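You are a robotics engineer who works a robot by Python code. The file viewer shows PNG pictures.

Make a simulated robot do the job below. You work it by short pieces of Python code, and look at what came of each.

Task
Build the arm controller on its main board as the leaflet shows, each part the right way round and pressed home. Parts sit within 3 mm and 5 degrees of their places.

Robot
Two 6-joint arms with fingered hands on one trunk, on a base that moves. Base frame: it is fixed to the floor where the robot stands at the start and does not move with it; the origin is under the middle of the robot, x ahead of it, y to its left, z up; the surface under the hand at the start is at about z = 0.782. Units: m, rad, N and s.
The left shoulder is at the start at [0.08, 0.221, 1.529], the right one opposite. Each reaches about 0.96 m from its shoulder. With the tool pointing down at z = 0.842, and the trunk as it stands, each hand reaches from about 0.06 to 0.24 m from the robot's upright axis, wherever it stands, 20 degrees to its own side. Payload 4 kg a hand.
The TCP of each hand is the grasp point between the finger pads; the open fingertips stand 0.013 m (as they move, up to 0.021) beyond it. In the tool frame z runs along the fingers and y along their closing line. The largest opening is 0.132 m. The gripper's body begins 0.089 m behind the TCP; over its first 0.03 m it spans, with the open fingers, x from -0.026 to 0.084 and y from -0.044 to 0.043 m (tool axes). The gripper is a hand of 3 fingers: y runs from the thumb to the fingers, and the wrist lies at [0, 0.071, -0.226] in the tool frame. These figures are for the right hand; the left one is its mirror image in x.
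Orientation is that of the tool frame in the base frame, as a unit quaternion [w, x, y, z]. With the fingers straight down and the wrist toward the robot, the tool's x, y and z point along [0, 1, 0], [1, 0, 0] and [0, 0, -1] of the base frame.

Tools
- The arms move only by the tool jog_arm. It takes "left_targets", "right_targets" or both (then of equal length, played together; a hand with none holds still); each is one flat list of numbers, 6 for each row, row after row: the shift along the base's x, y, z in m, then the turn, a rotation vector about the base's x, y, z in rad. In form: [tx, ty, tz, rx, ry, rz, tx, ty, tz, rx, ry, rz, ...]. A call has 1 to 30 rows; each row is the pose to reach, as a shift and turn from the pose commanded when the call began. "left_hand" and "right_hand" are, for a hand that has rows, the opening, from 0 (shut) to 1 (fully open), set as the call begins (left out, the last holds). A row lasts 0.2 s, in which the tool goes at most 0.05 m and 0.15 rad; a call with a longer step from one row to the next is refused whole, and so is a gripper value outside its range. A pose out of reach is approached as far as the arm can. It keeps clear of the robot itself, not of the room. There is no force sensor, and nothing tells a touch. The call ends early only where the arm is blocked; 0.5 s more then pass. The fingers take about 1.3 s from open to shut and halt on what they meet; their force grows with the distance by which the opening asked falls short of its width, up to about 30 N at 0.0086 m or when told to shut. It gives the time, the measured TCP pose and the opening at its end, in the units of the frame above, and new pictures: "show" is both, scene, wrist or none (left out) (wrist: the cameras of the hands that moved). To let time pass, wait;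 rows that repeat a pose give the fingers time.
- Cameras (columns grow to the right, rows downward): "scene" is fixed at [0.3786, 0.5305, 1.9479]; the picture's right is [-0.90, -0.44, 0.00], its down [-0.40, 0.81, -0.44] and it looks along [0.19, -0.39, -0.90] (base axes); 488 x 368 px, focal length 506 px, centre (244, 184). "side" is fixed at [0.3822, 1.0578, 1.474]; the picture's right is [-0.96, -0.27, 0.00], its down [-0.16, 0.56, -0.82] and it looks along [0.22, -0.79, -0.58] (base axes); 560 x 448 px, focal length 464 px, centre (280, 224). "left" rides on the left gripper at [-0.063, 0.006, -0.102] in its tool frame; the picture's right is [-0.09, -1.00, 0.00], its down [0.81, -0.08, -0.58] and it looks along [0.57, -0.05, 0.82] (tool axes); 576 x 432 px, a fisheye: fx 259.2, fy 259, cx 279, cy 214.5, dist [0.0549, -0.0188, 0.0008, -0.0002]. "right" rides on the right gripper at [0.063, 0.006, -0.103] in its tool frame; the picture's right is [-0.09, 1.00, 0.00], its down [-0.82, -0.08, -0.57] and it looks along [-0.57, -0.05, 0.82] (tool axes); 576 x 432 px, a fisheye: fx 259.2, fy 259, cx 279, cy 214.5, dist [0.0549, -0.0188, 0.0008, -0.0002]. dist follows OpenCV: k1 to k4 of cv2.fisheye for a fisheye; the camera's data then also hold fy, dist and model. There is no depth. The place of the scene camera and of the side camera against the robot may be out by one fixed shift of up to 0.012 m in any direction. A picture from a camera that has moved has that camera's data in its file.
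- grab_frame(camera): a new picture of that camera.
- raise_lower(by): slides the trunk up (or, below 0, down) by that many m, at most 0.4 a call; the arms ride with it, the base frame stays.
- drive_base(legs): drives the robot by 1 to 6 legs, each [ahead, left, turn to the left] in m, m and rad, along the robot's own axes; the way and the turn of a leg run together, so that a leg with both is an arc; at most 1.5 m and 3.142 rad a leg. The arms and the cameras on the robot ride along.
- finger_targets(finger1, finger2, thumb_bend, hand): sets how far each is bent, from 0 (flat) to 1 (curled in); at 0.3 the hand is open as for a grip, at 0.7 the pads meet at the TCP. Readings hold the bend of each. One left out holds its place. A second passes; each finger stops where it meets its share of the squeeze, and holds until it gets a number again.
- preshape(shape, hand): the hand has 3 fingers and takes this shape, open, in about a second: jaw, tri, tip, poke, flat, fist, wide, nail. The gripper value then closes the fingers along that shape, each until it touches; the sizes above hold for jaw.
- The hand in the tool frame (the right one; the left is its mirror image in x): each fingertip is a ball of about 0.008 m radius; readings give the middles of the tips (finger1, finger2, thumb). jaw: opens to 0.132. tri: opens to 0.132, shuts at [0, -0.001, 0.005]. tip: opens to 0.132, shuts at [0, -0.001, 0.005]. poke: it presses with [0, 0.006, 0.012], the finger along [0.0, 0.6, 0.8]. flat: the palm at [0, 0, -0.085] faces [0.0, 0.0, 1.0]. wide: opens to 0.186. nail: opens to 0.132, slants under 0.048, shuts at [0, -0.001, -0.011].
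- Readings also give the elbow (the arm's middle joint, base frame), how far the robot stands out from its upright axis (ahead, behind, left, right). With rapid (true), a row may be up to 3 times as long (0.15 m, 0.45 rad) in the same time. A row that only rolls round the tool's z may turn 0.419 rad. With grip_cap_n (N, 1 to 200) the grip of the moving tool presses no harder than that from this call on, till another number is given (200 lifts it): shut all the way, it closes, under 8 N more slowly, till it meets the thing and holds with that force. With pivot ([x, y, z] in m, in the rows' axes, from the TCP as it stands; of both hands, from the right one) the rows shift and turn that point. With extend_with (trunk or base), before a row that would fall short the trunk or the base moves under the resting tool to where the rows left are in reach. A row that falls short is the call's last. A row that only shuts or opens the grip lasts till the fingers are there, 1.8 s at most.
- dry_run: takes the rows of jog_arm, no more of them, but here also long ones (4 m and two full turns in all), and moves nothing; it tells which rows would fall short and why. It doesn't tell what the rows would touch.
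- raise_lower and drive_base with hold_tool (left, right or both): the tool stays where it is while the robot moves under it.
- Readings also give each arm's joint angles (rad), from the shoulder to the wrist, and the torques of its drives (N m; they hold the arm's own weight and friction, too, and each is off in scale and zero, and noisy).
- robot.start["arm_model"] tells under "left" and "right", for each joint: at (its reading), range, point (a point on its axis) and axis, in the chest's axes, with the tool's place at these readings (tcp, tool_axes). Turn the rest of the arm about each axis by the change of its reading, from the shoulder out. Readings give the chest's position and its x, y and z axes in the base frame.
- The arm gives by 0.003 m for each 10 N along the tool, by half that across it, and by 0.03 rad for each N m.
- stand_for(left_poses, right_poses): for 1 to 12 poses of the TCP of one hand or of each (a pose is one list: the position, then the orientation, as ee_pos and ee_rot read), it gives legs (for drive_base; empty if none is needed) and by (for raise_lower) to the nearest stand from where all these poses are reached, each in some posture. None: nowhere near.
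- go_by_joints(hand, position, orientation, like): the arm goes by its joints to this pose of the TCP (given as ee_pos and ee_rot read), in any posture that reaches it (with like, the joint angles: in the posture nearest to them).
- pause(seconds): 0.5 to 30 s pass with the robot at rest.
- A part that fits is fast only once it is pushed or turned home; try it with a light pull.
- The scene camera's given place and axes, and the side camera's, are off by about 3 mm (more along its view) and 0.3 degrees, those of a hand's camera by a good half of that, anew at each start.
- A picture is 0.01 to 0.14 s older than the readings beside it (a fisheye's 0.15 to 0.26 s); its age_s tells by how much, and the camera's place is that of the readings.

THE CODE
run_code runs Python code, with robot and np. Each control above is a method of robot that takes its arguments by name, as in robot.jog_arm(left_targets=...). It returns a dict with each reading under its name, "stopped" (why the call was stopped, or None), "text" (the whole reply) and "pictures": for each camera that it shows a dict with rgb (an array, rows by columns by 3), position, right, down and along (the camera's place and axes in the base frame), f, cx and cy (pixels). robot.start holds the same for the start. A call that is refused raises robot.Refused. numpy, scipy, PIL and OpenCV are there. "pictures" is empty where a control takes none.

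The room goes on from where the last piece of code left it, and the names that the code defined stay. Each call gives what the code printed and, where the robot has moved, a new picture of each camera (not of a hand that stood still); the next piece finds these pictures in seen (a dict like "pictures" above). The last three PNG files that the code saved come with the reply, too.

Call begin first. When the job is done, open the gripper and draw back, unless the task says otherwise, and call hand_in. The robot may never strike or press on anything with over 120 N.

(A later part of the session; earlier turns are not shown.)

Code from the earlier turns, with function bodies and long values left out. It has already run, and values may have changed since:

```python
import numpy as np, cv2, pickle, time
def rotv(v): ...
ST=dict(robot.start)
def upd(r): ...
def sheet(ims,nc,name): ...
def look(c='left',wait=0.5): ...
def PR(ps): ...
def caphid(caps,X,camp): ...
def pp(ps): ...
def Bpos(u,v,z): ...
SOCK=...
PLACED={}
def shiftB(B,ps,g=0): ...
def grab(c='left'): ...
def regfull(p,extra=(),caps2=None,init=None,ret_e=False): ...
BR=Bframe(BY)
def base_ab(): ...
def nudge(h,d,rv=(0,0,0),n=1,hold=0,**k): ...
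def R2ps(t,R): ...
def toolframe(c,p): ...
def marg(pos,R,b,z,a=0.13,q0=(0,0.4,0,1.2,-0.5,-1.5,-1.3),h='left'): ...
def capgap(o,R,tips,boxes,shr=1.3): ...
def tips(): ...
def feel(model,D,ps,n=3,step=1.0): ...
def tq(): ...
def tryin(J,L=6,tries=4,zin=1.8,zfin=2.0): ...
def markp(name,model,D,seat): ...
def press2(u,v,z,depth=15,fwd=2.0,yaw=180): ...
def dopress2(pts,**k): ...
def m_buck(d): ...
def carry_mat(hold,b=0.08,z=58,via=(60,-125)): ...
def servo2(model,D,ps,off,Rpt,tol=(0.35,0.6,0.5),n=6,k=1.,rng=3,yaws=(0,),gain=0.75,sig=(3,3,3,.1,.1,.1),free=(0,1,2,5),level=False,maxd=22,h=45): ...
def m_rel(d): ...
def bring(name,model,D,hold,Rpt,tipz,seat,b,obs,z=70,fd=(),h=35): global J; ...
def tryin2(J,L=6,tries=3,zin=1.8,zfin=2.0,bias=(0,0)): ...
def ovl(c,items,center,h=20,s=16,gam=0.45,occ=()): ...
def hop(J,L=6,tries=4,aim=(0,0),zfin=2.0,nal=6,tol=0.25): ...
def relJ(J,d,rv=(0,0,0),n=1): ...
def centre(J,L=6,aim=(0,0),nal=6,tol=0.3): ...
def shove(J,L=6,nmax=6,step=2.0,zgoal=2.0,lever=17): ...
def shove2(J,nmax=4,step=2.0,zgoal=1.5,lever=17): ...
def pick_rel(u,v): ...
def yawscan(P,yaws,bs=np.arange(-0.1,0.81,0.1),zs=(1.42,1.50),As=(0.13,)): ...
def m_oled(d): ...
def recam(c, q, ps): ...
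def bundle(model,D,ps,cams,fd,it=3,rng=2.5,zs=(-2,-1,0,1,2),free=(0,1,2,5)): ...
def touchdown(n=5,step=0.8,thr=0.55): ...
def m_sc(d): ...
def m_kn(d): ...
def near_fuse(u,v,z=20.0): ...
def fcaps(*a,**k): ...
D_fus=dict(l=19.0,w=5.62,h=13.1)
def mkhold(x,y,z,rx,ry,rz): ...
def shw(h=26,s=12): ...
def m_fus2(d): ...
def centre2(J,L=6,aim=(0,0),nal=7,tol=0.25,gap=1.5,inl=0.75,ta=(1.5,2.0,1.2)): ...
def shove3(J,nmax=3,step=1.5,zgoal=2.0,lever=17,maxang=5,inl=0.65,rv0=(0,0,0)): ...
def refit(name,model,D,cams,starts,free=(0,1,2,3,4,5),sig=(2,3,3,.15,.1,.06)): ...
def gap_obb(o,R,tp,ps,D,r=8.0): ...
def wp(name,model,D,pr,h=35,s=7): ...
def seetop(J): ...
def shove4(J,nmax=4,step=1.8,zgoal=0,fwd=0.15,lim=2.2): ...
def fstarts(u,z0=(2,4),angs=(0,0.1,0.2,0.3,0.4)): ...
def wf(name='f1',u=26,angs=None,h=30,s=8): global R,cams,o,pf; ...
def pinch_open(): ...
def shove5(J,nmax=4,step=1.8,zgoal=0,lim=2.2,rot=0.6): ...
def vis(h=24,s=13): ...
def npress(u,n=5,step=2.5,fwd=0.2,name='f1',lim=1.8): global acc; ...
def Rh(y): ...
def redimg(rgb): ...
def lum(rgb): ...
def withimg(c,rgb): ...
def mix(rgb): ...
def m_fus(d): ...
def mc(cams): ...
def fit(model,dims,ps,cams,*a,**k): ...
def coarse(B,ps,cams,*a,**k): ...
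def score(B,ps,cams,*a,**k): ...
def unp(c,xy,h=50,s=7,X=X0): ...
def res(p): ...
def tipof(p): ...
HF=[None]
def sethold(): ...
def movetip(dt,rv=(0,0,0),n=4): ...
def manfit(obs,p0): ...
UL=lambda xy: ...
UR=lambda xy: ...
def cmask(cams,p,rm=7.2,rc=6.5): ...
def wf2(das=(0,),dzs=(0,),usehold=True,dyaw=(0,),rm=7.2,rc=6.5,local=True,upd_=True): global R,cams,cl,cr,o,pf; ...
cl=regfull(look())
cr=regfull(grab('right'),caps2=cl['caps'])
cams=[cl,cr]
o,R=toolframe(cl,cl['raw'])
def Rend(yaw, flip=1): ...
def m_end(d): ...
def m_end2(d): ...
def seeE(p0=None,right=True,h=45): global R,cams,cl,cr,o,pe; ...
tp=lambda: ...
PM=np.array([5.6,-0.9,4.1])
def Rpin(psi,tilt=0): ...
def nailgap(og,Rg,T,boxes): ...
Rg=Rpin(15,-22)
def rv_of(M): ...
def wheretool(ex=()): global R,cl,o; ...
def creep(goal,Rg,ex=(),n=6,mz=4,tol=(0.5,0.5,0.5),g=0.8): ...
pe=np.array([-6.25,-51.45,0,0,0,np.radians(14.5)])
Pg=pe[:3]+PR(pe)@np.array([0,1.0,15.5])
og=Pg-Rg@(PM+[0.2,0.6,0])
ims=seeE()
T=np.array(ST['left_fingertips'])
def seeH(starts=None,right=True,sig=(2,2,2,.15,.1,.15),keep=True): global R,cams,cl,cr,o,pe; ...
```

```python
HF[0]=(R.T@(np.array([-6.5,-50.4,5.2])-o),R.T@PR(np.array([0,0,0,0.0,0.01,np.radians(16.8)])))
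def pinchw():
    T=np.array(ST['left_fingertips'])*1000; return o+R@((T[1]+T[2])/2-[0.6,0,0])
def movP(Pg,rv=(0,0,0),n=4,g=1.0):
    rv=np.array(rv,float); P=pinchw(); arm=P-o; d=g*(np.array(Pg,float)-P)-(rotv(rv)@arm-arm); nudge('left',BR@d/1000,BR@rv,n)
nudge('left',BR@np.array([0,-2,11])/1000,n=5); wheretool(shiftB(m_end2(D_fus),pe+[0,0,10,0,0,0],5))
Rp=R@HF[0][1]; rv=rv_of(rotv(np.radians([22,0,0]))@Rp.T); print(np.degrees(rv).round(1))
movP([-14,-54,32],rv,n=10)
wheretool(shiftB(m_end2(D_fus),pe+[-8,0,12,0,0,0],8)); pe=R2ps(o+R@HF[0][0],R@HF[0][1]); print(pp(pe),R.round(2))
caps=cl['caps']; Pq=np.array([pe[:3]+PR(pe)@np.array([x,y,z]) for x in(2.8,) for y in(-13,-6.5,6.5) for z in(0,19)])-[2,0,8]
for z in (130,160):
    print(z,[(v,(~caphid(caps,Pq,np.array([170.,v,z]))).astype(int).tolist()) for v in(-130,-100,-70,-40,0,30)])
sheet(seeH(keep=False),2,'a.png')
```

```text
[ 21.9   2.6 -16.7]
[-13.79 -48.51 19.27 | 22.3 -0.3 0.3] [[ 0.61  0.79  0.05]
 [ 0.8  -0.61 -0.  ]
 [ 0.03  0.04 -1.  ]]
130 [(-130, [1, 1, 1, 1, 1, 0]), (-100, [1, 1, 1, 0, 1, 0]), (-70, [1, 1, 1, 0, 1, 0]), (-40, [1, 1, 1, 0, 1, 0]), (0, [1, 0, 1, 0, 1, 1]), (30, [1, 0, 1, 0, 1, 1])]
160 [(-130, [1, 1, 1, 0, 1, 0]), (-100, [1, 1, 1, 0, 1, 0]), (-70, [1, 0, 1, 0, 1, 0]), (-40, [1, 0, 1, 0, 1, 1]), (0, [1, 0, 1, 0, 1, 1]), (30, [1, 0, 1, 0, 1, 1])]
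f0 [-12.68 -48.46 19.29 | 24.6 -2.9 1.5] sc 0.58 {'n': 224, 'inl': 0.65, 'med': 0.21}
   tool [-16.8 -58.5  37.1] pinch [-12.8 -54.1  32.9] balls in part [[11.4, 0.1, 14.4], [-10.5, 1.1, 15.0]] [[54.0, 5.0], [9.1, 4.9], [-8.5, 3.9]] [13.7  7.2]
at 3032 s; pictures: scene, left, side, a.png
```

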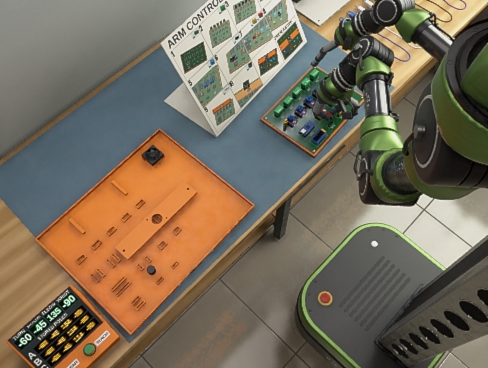

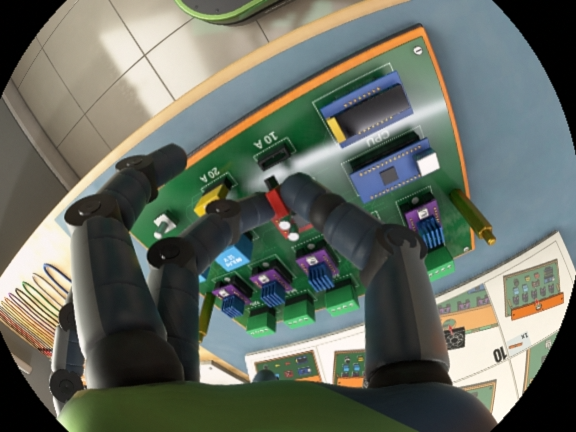

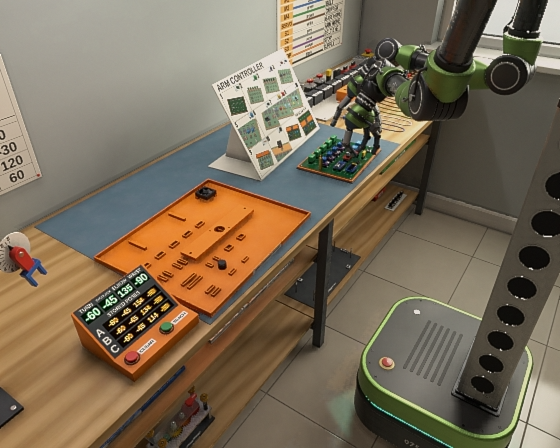

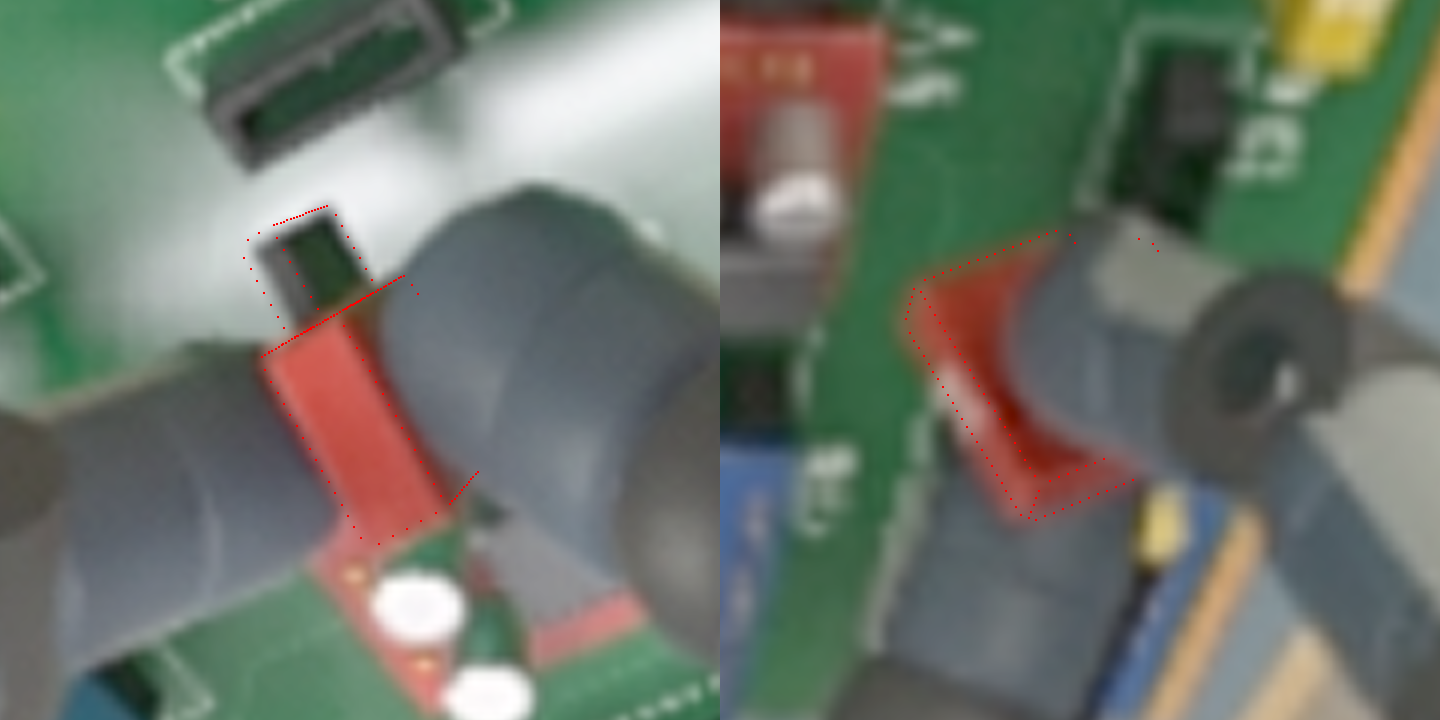

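```python
E=np.array([-16,-62.9,8.])
def arcP(th,d=13.25,s=10.2):
    t=np.radians(th); return E+[0,d*np.cos(t)-s*np.sin(t),d*np.sin(t)+s*np.cos(t)]
def report():
    P=pinchw(); q=PR(pe).T@(P-pe[:3]); e=PR(pe).T@(E*[0,1,1]+[P[0],0,0]-pe[:3]); print('   theta %.1f'%np.degrees(pe[3]),'P',P.round(1),'P in part',q.round(1),'edge in part',e.round(1)); return q
movP(arcP(24,d=15.0)+[0,0,3],np.radians([0,1.5,-1]),n=5); wheretool(shiftB(m_end2(D_fus),pe+[-3,0,-6,0,0,0],6))
movP(arcP(24,d=14.3),n=4,g=0.9); pe=R2ps(o+R@HF[0][0],R@HF[0][1]); ims=seeH(keep=False); report()
movP(arcP(33),n=6); ims+=seeH([(0,0,0),(6,0,0),(12,0,0)]); report()
sheet(ims,2,'a.png')
```

```text
f0 [-16.70 -48.33 8.93 | 22.1 1.4 -0.1] sc 0.52 {'n': 177, 'inl': 0.59, 'med': 0.27}
   tool [-19.7 -57.7  27.4] pinch [-15.8 -53.4  23.1] balls in part [[11.5, 0.3, 15.2], [-10.4, 1.0, 14.9]] [[54.0, 5.0], [9.1, 4.9], [-8.5, 3.9]] [13.4  7.4]
   theta 22.1 P [-16.1 -53.8  23.1] P in part [ 0.2  0.2 15.2] edge in part [  0.5 -13.8   4.6]
f0 [-16.38 -49.86 11.31 | 30.2 1.0 0.1] sc 0.63 {'n': 159, 'inl': 0.7, 'med': 0.19}
   tool [-19.3 -61.3  28.5] pinch [-15.4 -56.9  24.2] balls in part [[11.7, -0.0, 14.9], [-10.2, 0.7, 14.5]] [[54.0, 5.0], [9.1, 4.9], [-8.5, 3.9]] [13.4  7. ]
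   theta 30.2 P [-15.8 -57.4  24.2] P in part [ 0.4 -0.1 14.9] edge in part [  0.6 -12.9   3.7]
at 3038 s; pictures: scene, left, side, a.png
```

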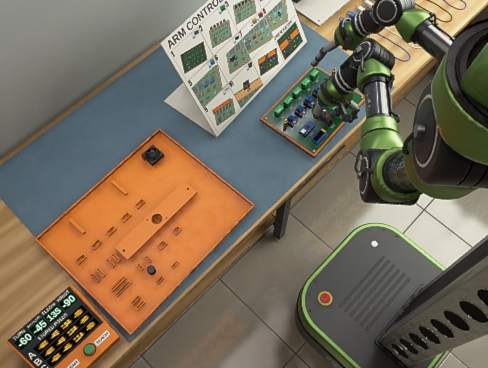

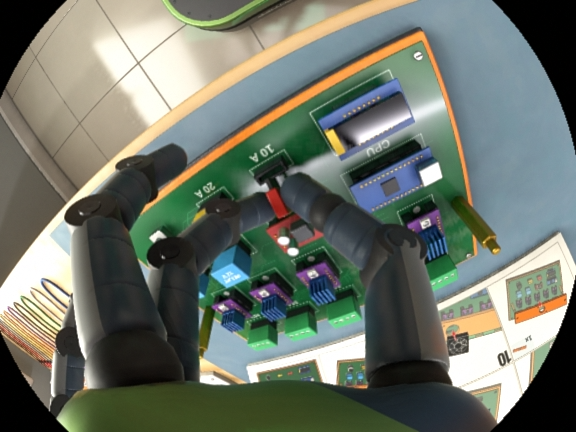

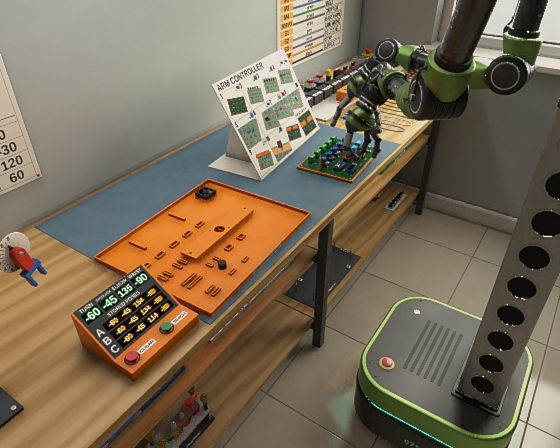

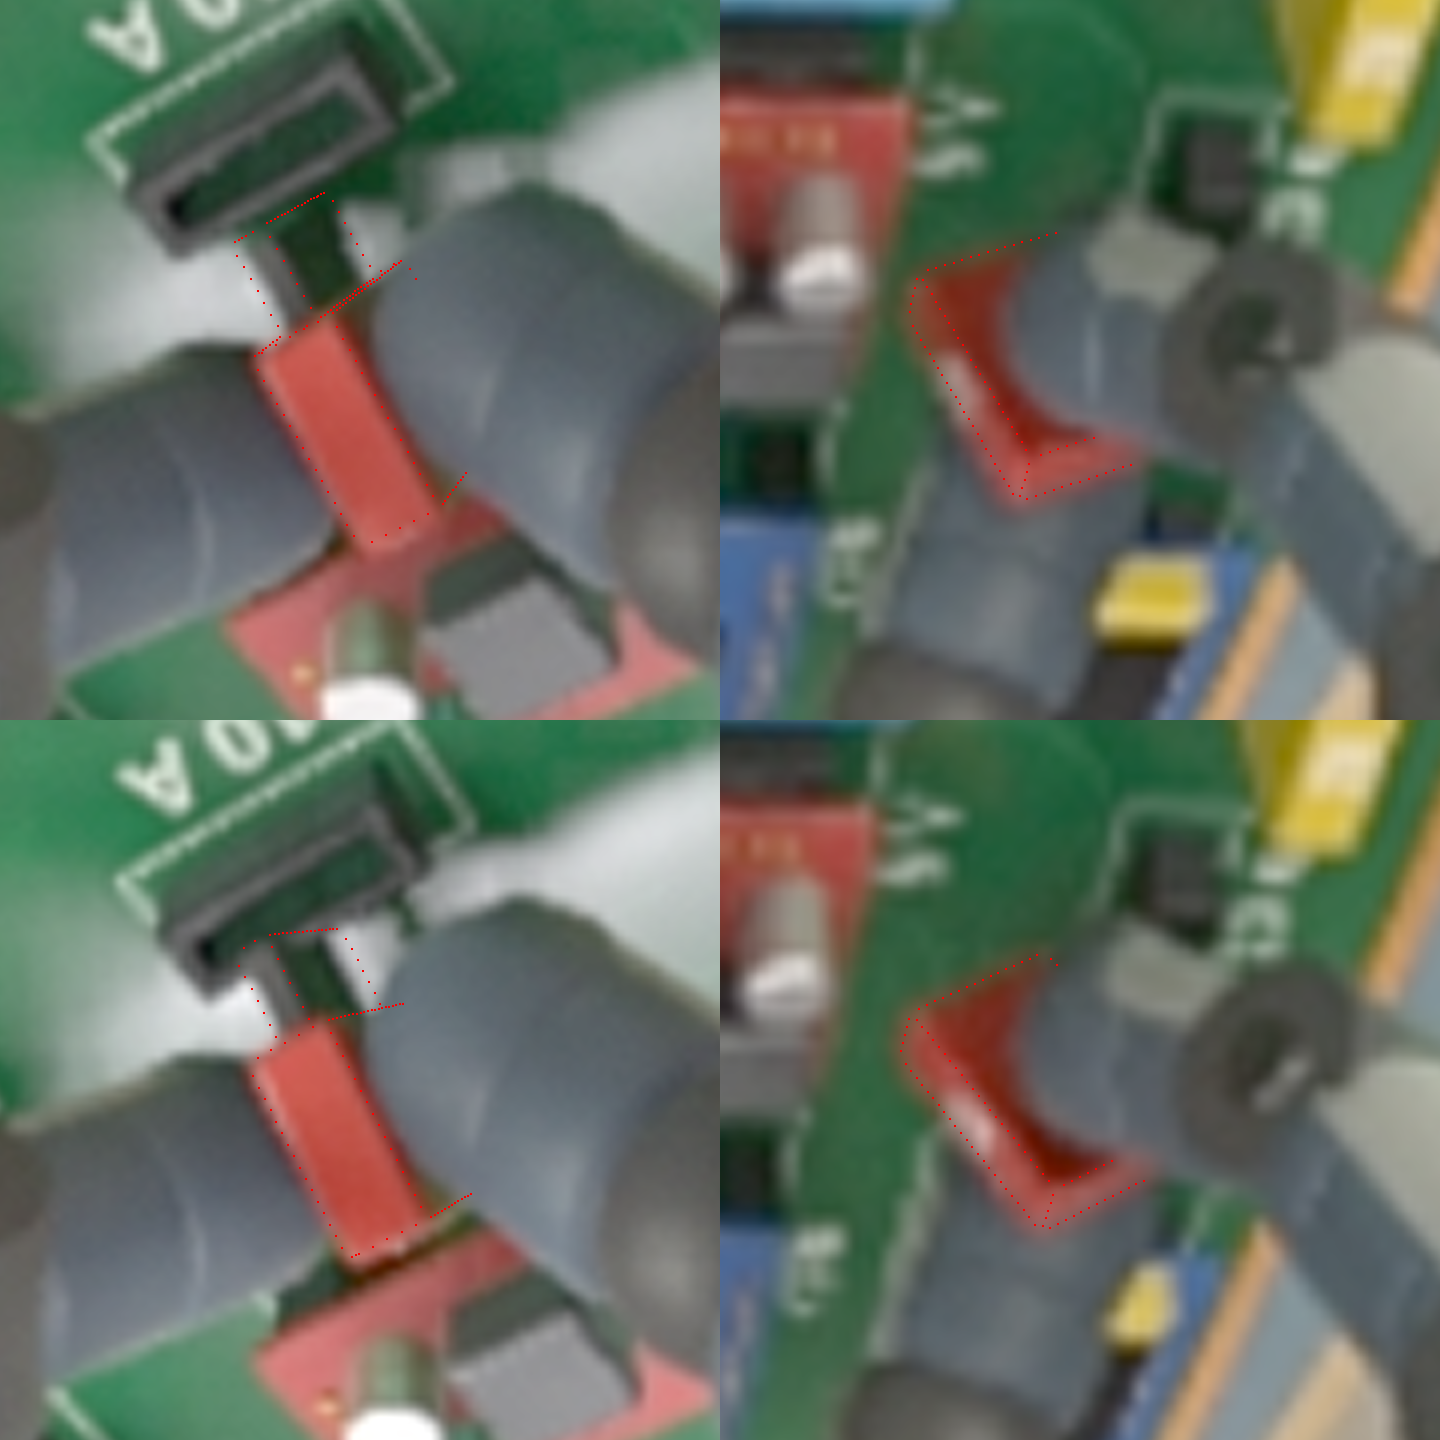

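```python
ims=[]
for th in (44,57):
    q=PR(pe).T@(pinchw()-pe[:3]); movP(arcP(th,d=13.0+0.5*q[1],s=9.7),n=8); ims+=seeH([(5,0,0),(10,0,0),(15,0,0)]); q=report()
    if abs(q[1])>2 or abs(q[2]-14.8)>2 or np.abs(np.degrees(pe[4:])).max()>8: break
sheet(ims,2,'a.png')
```

```text
f0 [-15.43 -49.87 13.56 | 40.9 -2.7 -1.3] sc 0.67 {'n': 196, 'inl': 0.73, 'med': 0.18}
   tool [-19.7 -63.7  28.3] pinch [-15.7 -59.3  24. ] balls in part [[11.5, -0.7, 13.5], [-10.4, 0.1, 14.6]] [[54.0, 5.0], [9.1, 4.9], [-8.5, 3.9]] [13.6  7.1]
   theta 40.9 P [-16.1 -59.8  24. ] P in part [ 0.2 -0.7 14.4] edge in part [ -0.4 -13.5   4.3]
f0 [-14.81 -51.91 16.94 | 57.8 1.0 -4.0] sc 0.74 {'n': 200, 'inl': 0.81, 'med': 0.15}
   tool [-18.8 -68.   27.9] pinch [-14.9 -63.7  23.6] balls in part [[11.5, -0.5, 13.2], [-10.4, -0.8, 13.8]] [[54.0, 5.0], [9.1, 4.9], [-8.5, 3.9]] [13.   7.4]
   theta 57.8 P [-15.2 -64.1  23.6] P in part [ 0.2 -0.9 13.9] edge in part [  0.4 -13.4   4.5]
at 3043 s; pictures: scene, left, side, a.png
```

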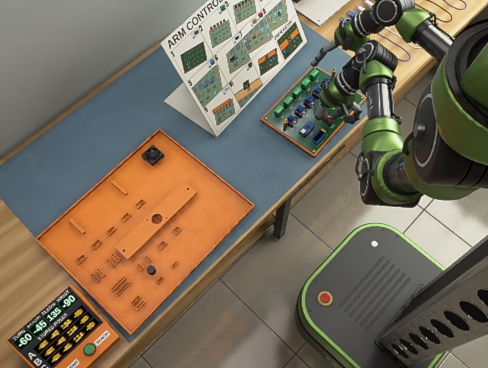

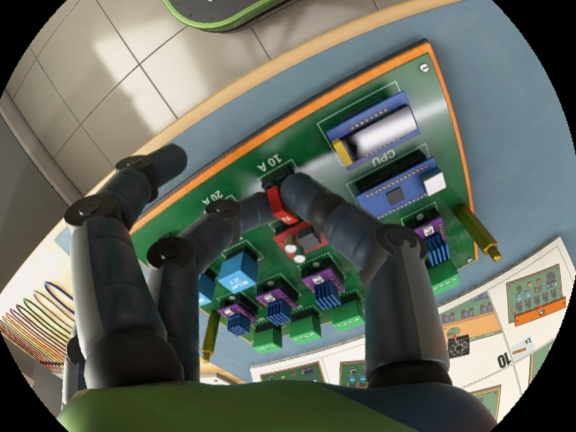

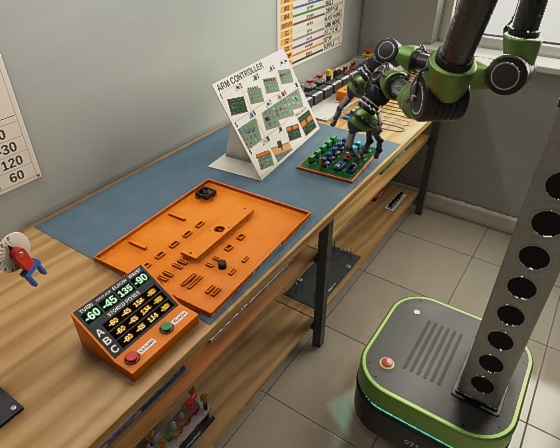

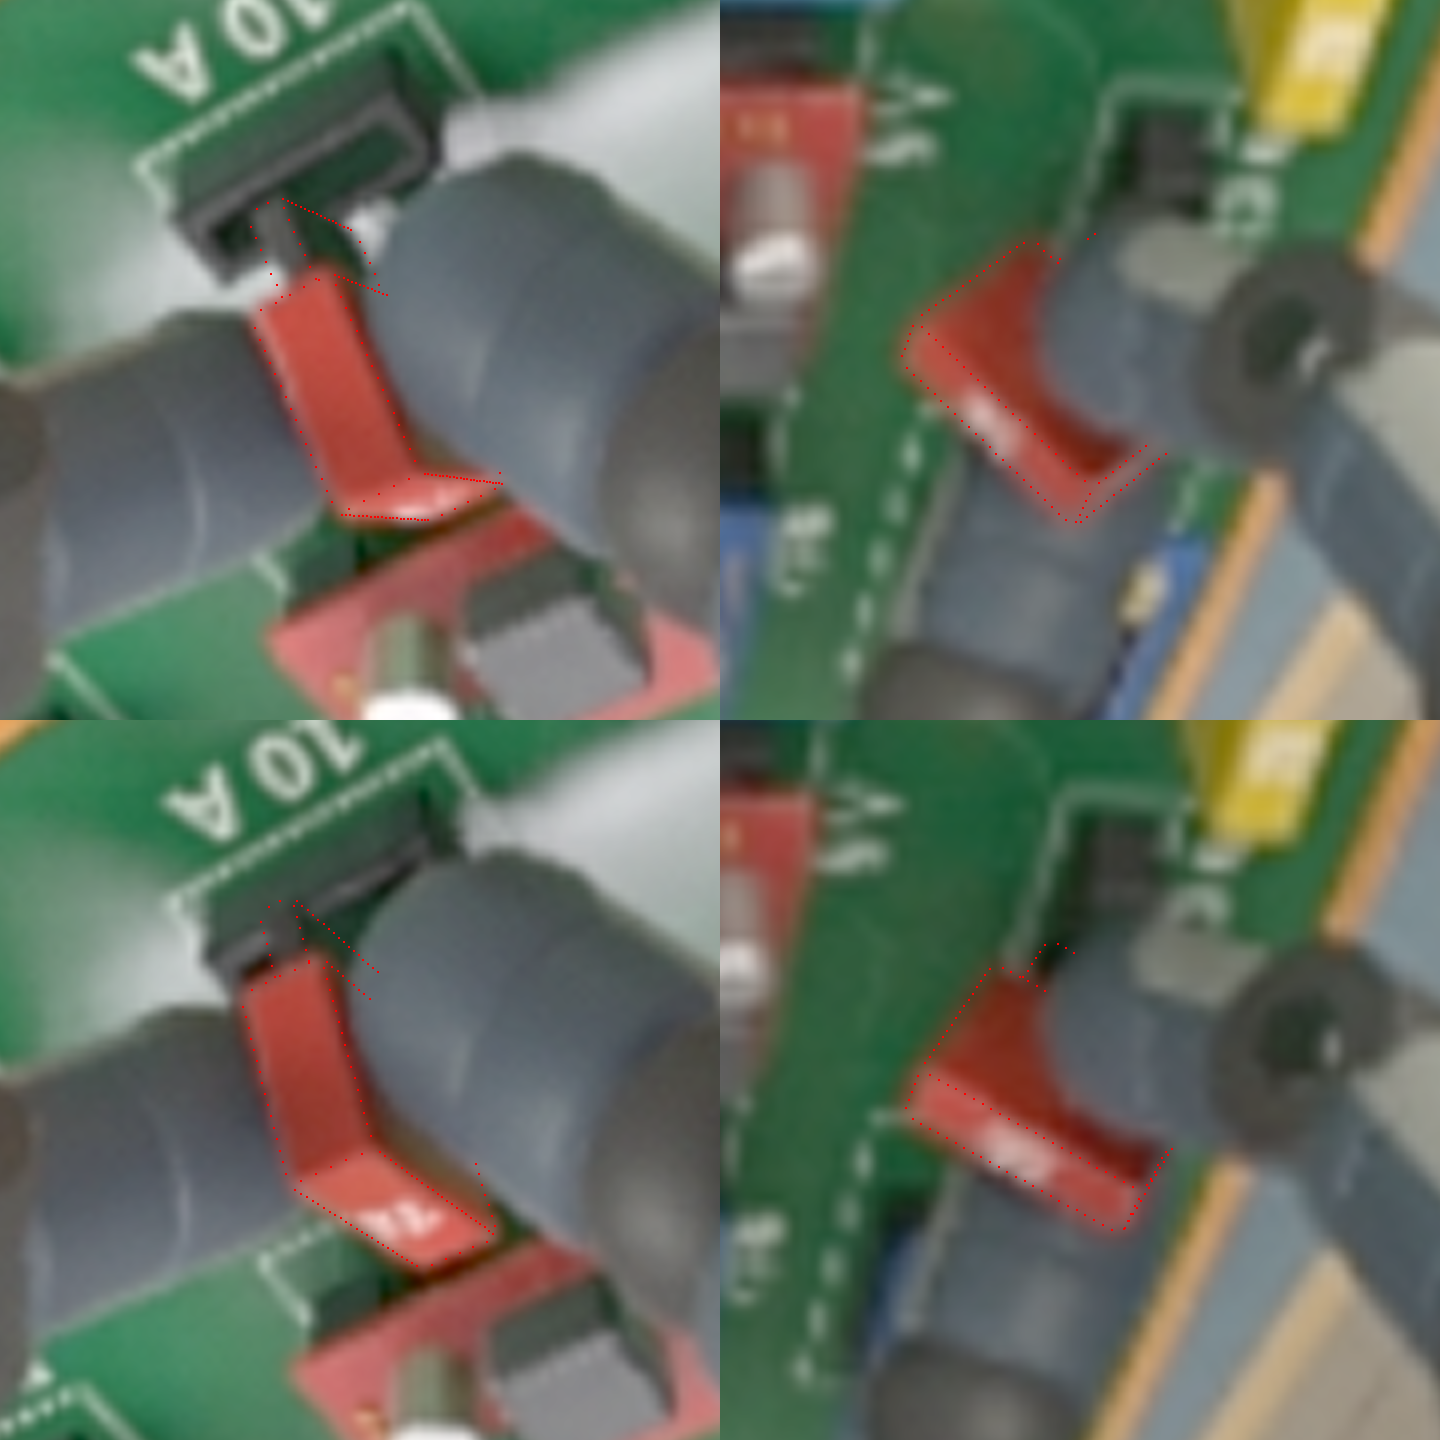

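```python
ims=[]
for th in (69,80,89):
    movP(arcP(th,d=12.9,s=9.6)+[0.4,0,0],n=8); im=seeH([(5,0,0),(10,0,0),(15,0,0)]); ims=ims[-2:]+im; q=report()
    if q[1]<-2.3 or abs(q[2]-14)>2.5 or np.abs(np.degrees(pe[4:])).max()>9: break
sheet(ims,2,'a.png')
```

```text
f0 [-15.31 -55.34 17.70 | 60.2 -1.0 -3.7] sc 0.69 {'n': 183, 'inl': 0.75, 'med': 0.18}
   tool [-19.7 -71.7  28.2] pinch [-15.8 -67.3  23.8] balls in part [[11.4, -0.7, 12.9], [-10.5, -0.5, 14.0]] [[54.0, 5.0], [9.1, 4.9], [-8.5, 3.9]] [13.4  7.1]
   theta 60.2 P [-16.2 -67.8  23.8] P in part [ 0.1 -0.9 13.9] edge in part [ -0.5 -12.2   1.8]
f0 [-14.83 -56.65 17.05 | 63.1 -1.0 -3.5] sc 0.67 {'n': 179, 'inl': 0.69, 'med': 0.17}
   tool [-19.2 -73.3  26.5] pinch [-15.3 -68.9  22.2] balls in part [[11.4, -1.1, 12.7], [-10.5, -0.8, 13.8]] [[54.0, 5.0], [9.1, 4.9], [-8.5, 3.9]] [13.1  7. ]
   theta 63.1 P [-15.6 -69.4  22.2] P in part [ 0.1 -1.2 13.7] edge in part [ -0.5 -10.9   1.5]
f0 [-14.61 -59.27 19.39 | 76.5 1.3 -4.5] sc 0.67 {'n': 207, 'inl': 0.69, 'med': 0.23}
   tool [-18.9 -76.4  25.3] pinch [-15. -72.  21.] balls in part [[11.4, -1.4, 12.4], [-10.5, -1.5, 13.1]] [[54.0, 5.0], [9.1, 4.9], [-8.5, 3.9]] [12.8  7. ]
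   theta 76.5 P [-15.4 -72.5  21. ] P in part [ 0.1 -1.6 13.3] edge in part [ -0.3 -11.9   0.9]
at 3050 s; pictures: scene, left, side, a.png
```

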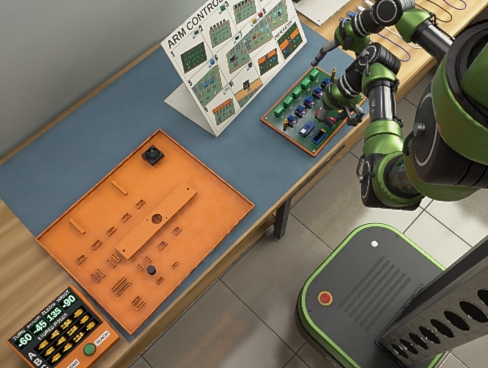

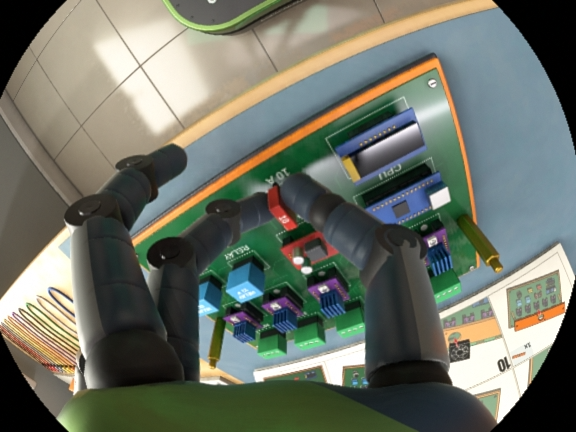

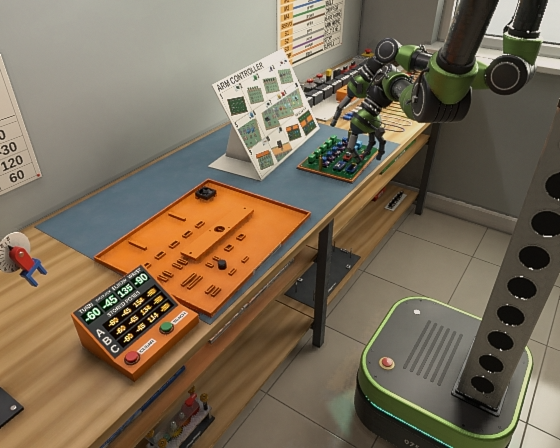

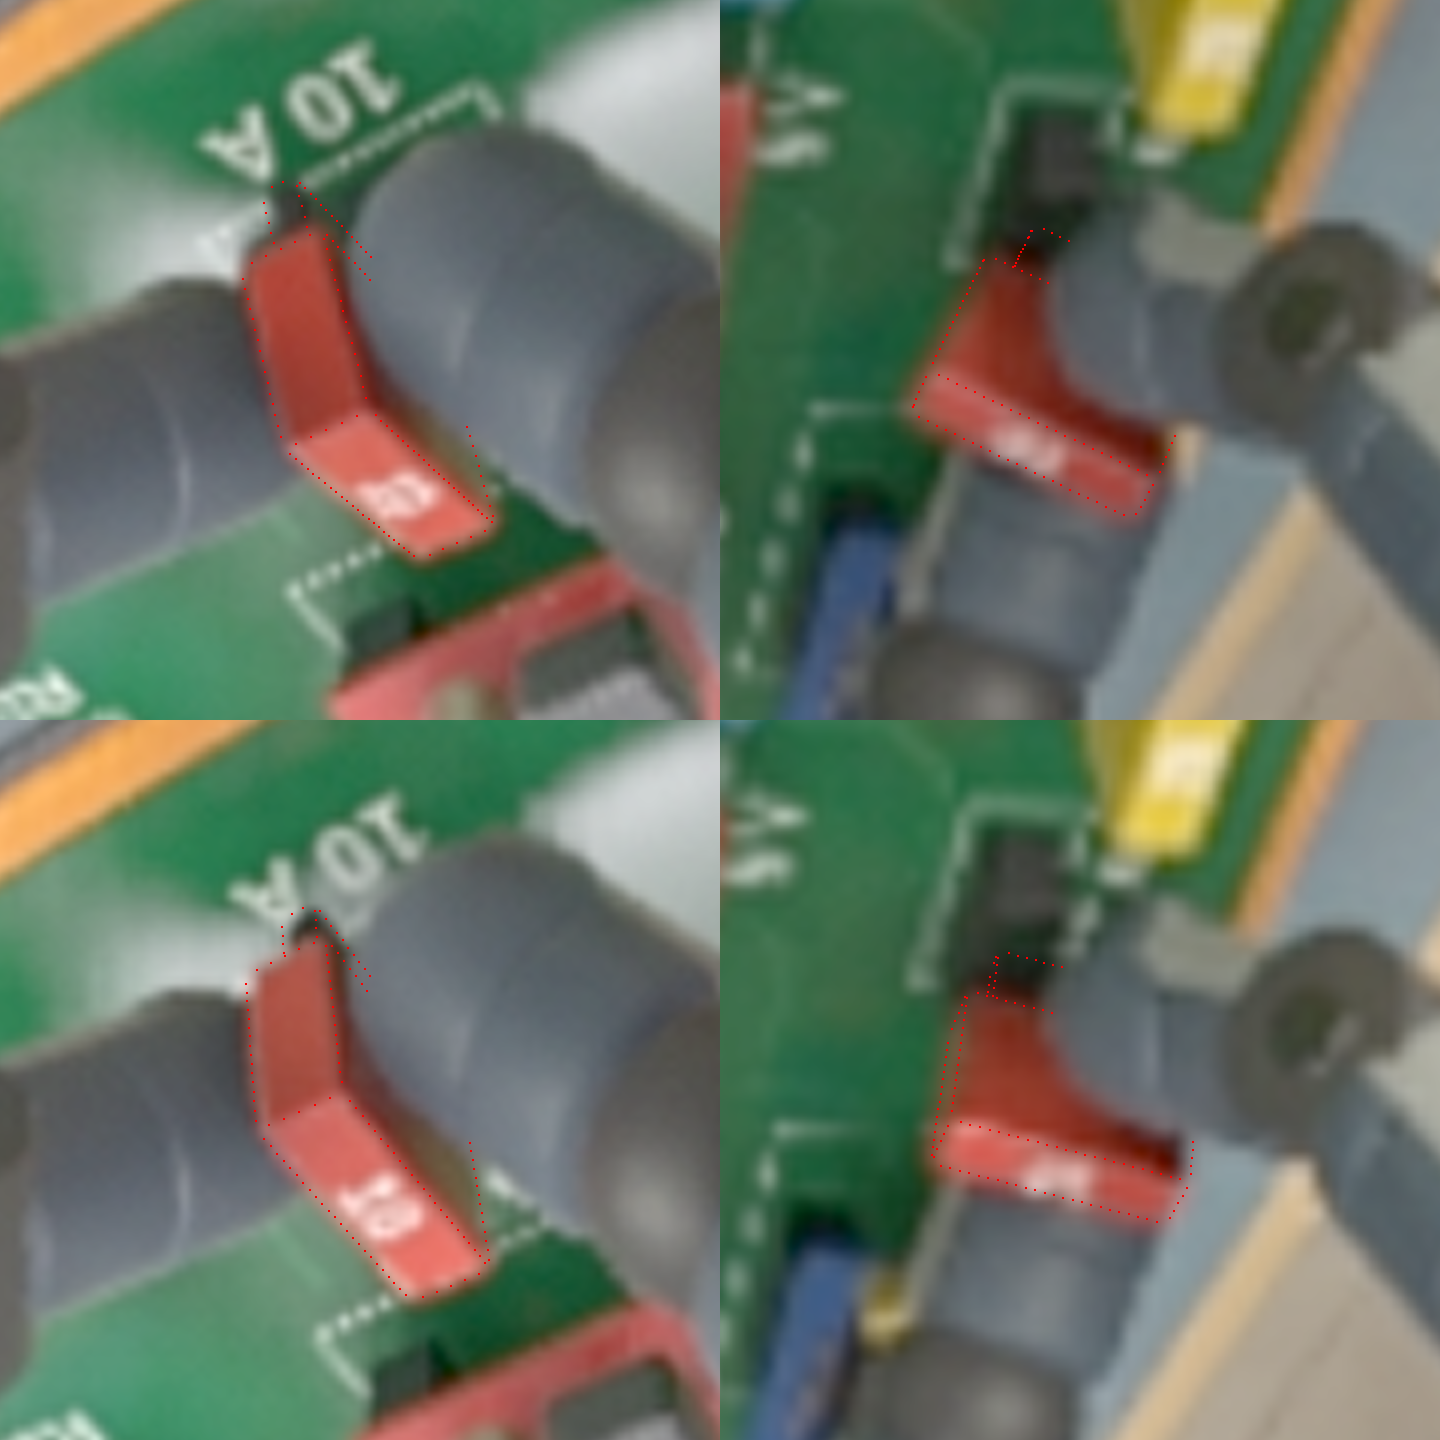

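```python
P=pinchw(); movP([P[0]+0.2,-75.3,19.9],n=8); ims=seeH([(5,0,0),(10,0,0),(15,0,0)]); q=report()
sheet(ims+[ovl(dict(cl,caps=[]),[],pe[:3]+PR(pe)@np.array([0,6.5,9.5]),h=18,s=20,gam=0.8), ovl(dict(cl,caps=[]),[],np.array([-16,-78,0.]),h=18,s=20,gam=0.8)],2,'a.png')
```

```text
f0 [-14.34 -62.59 20.53 | 84.1 1.9 -5.1] sc 0.67 {'n': 195, 'inl': 0.72, 'med': 0.21}
   tool [-18.7 -79.6  24.6] pinch [-14.8 -75.2  20.3] balls in part [[11.4, -1.4, 12.2], [-10.5, -1.6, 12.9]] [[54.0, 5.0], [9.1, 4.9], [-8.5, 3.9]] [13.2  7.2]
   theta 84.1 P [-15.1 -75.7  20.3] P in part [ 0.1 -1.6 13.1] edge in part [ -0.5 -12.5  -0.9]
at 3052 s; pictures: scene, left, side, a.png
```

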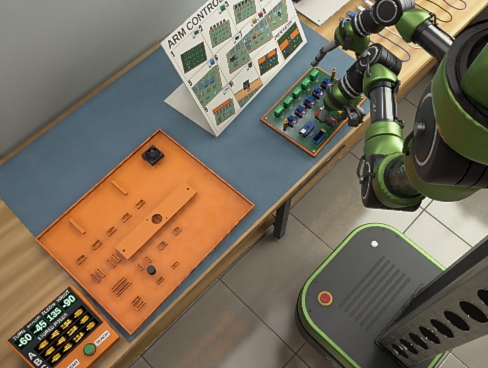

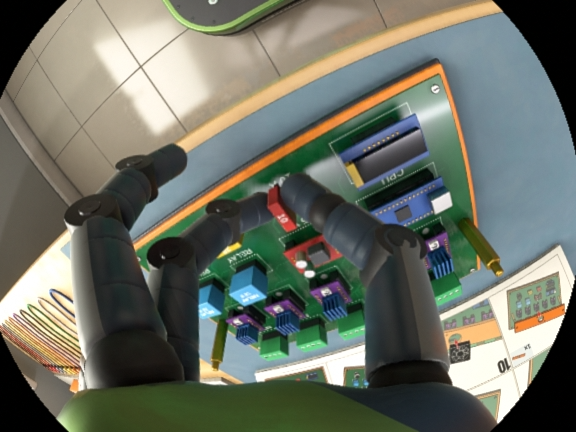

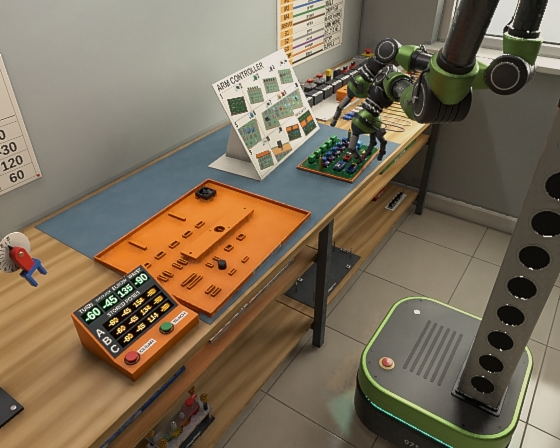

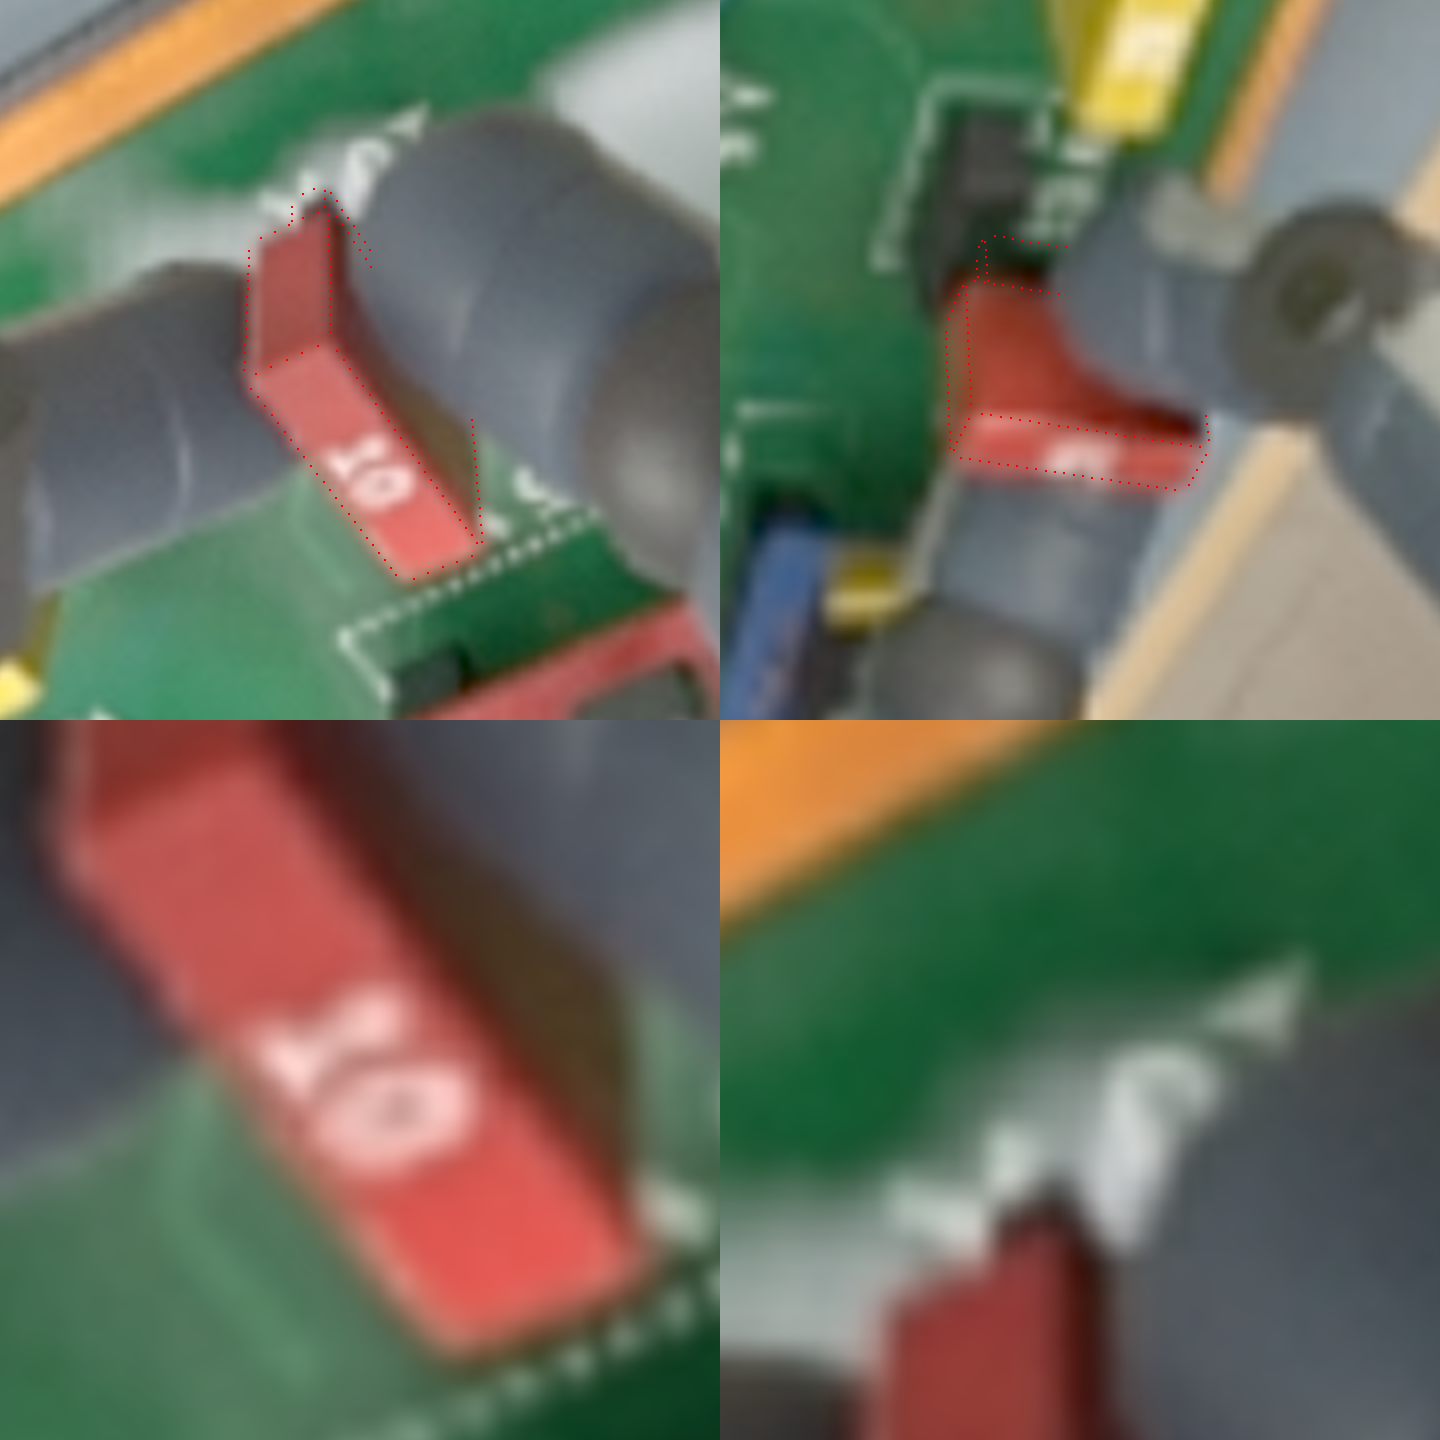

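```python
nudge('left',BR@np.array([0,-0.7,-0.8])/1000,n=5); ims=seeH([(0,0,0),(5,0,0),(10,0,0)]); q=report()
nudge('left',BR@np.array([0,0,14])/1000,n=6); pe[2]+=14; ims+=seeH(); q=report(); sheet(ims,2,'a.png')
# hold in the upright fuse frame (origin top middle, x = reading direction, z up)
M=np.c_[[0,0,-1.],[-1,0,0],[0,1,0]]; print(np.linalg.det(M))
Rf=PR(pe)@M; tf=pe[:3]+PR(pe)@np.array([0,6.55,9.5]); HU=(R.T@(tf-o),R.T@Rf); print('fuse',pp(R2ps(tf,Rf)),'hold',HU[0].round(2))
Rt=HU[1].T; ot=np.array([-16,-66.05,24.6])-Rt@HU[0]; print(Rt.round(2),ot.round(1))
print(base_ab())
for z in(1.44,1.47,1.5):
    print(z,[(b,np.round(marg(Bpos(*ot),BR@Rt,b,z),2)) for b in(-0.05,0.01,0.06,0.11,0.16,0.22)])
T=np.array(ST['left_fingertips']); print({k:capgap(ot,Rt,T,PLACED[k]) for k in('f1','buck','r0','cpu','oled')},nailgap(ot,Rt,T,SOCK),[(ot+Rt@t).round(1) for t in T*1000])
```

```text
f0 [-14.25 -63.78 20.76 | 88.6 0.6 -4.8] sc 0.67 {'n': 205, 'inl': 0.72, 'med': 0.2}
   tool [-18.8 -80.7  23.7] pinch [-14.9 -76.3  19.4] balls in part [[11.3, -1.8, 12.0], [-10.6, -1.5, 13.0]] [[54.0, 5.0], [9.1, 4.9], [-8.5, 3.9]] [13.2  7.1]
   theta 88.6 P [-15.2 -76.8  19.4] P in part [ 0.  -1.7 13. ] edge in part [ -1.  -12.7  -1.1]
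f0 [-14.45 -62.99 32.86 | 83.9 0.4 -5.3] sc 0.65 {'n': 203, 'inl': 0.69, 'med': 0.21}
   tool [-19.  -79.9  36.8] pinch [-15.  -75.6  32.5] balls in part [[11.4, -1.8, 11.9], [-10.4, -1.6, 13.1]] [[54.0, 5.0], [9.1, 4.9], [-8.5, 3.9]] [12.8  7.5]
   theta 83.9 P [-15.4 -76.1  32.5] P in part [ 0.2 -1.7 13. ] edge in part [ -0.9 -24.7  -2.6]
1.0
fuse [-15.19 -71.71 40.38 | 0.3 6.1 85.0] hold [ 8.86 -2.04 -3.47]
[[ 0.83 -0.55  0.11]
 [-0.55 -0.84 -0.03]
 [ 0.11 -0.03 -0.99]] [-24.1 -63.   20.2]
(np.float64(0.1349452), np.float64(0.006703400000000004), np.float64(-17.876283208081684))
Traceback (most recent call last):
  File "code351", line 9, in <module>
    print(z,[(b,np.round(marg(Bpos(*ot),BR@Rt,b,z),2)) for b in(-0.05,0.01,0.06,0.11,0.16,0.22)])
                ~~~~~~~~^^^^^^^^^^^^^^^^^^^^^^^^^^^^^
ValueError: setting an array element with a sequence. The requested array has an inhomogeneous shape after 1 dimensions. The detected shape was (2,) + inhomogeneous part.
at 3056 s; pictures: scene, left, side, a.png
```

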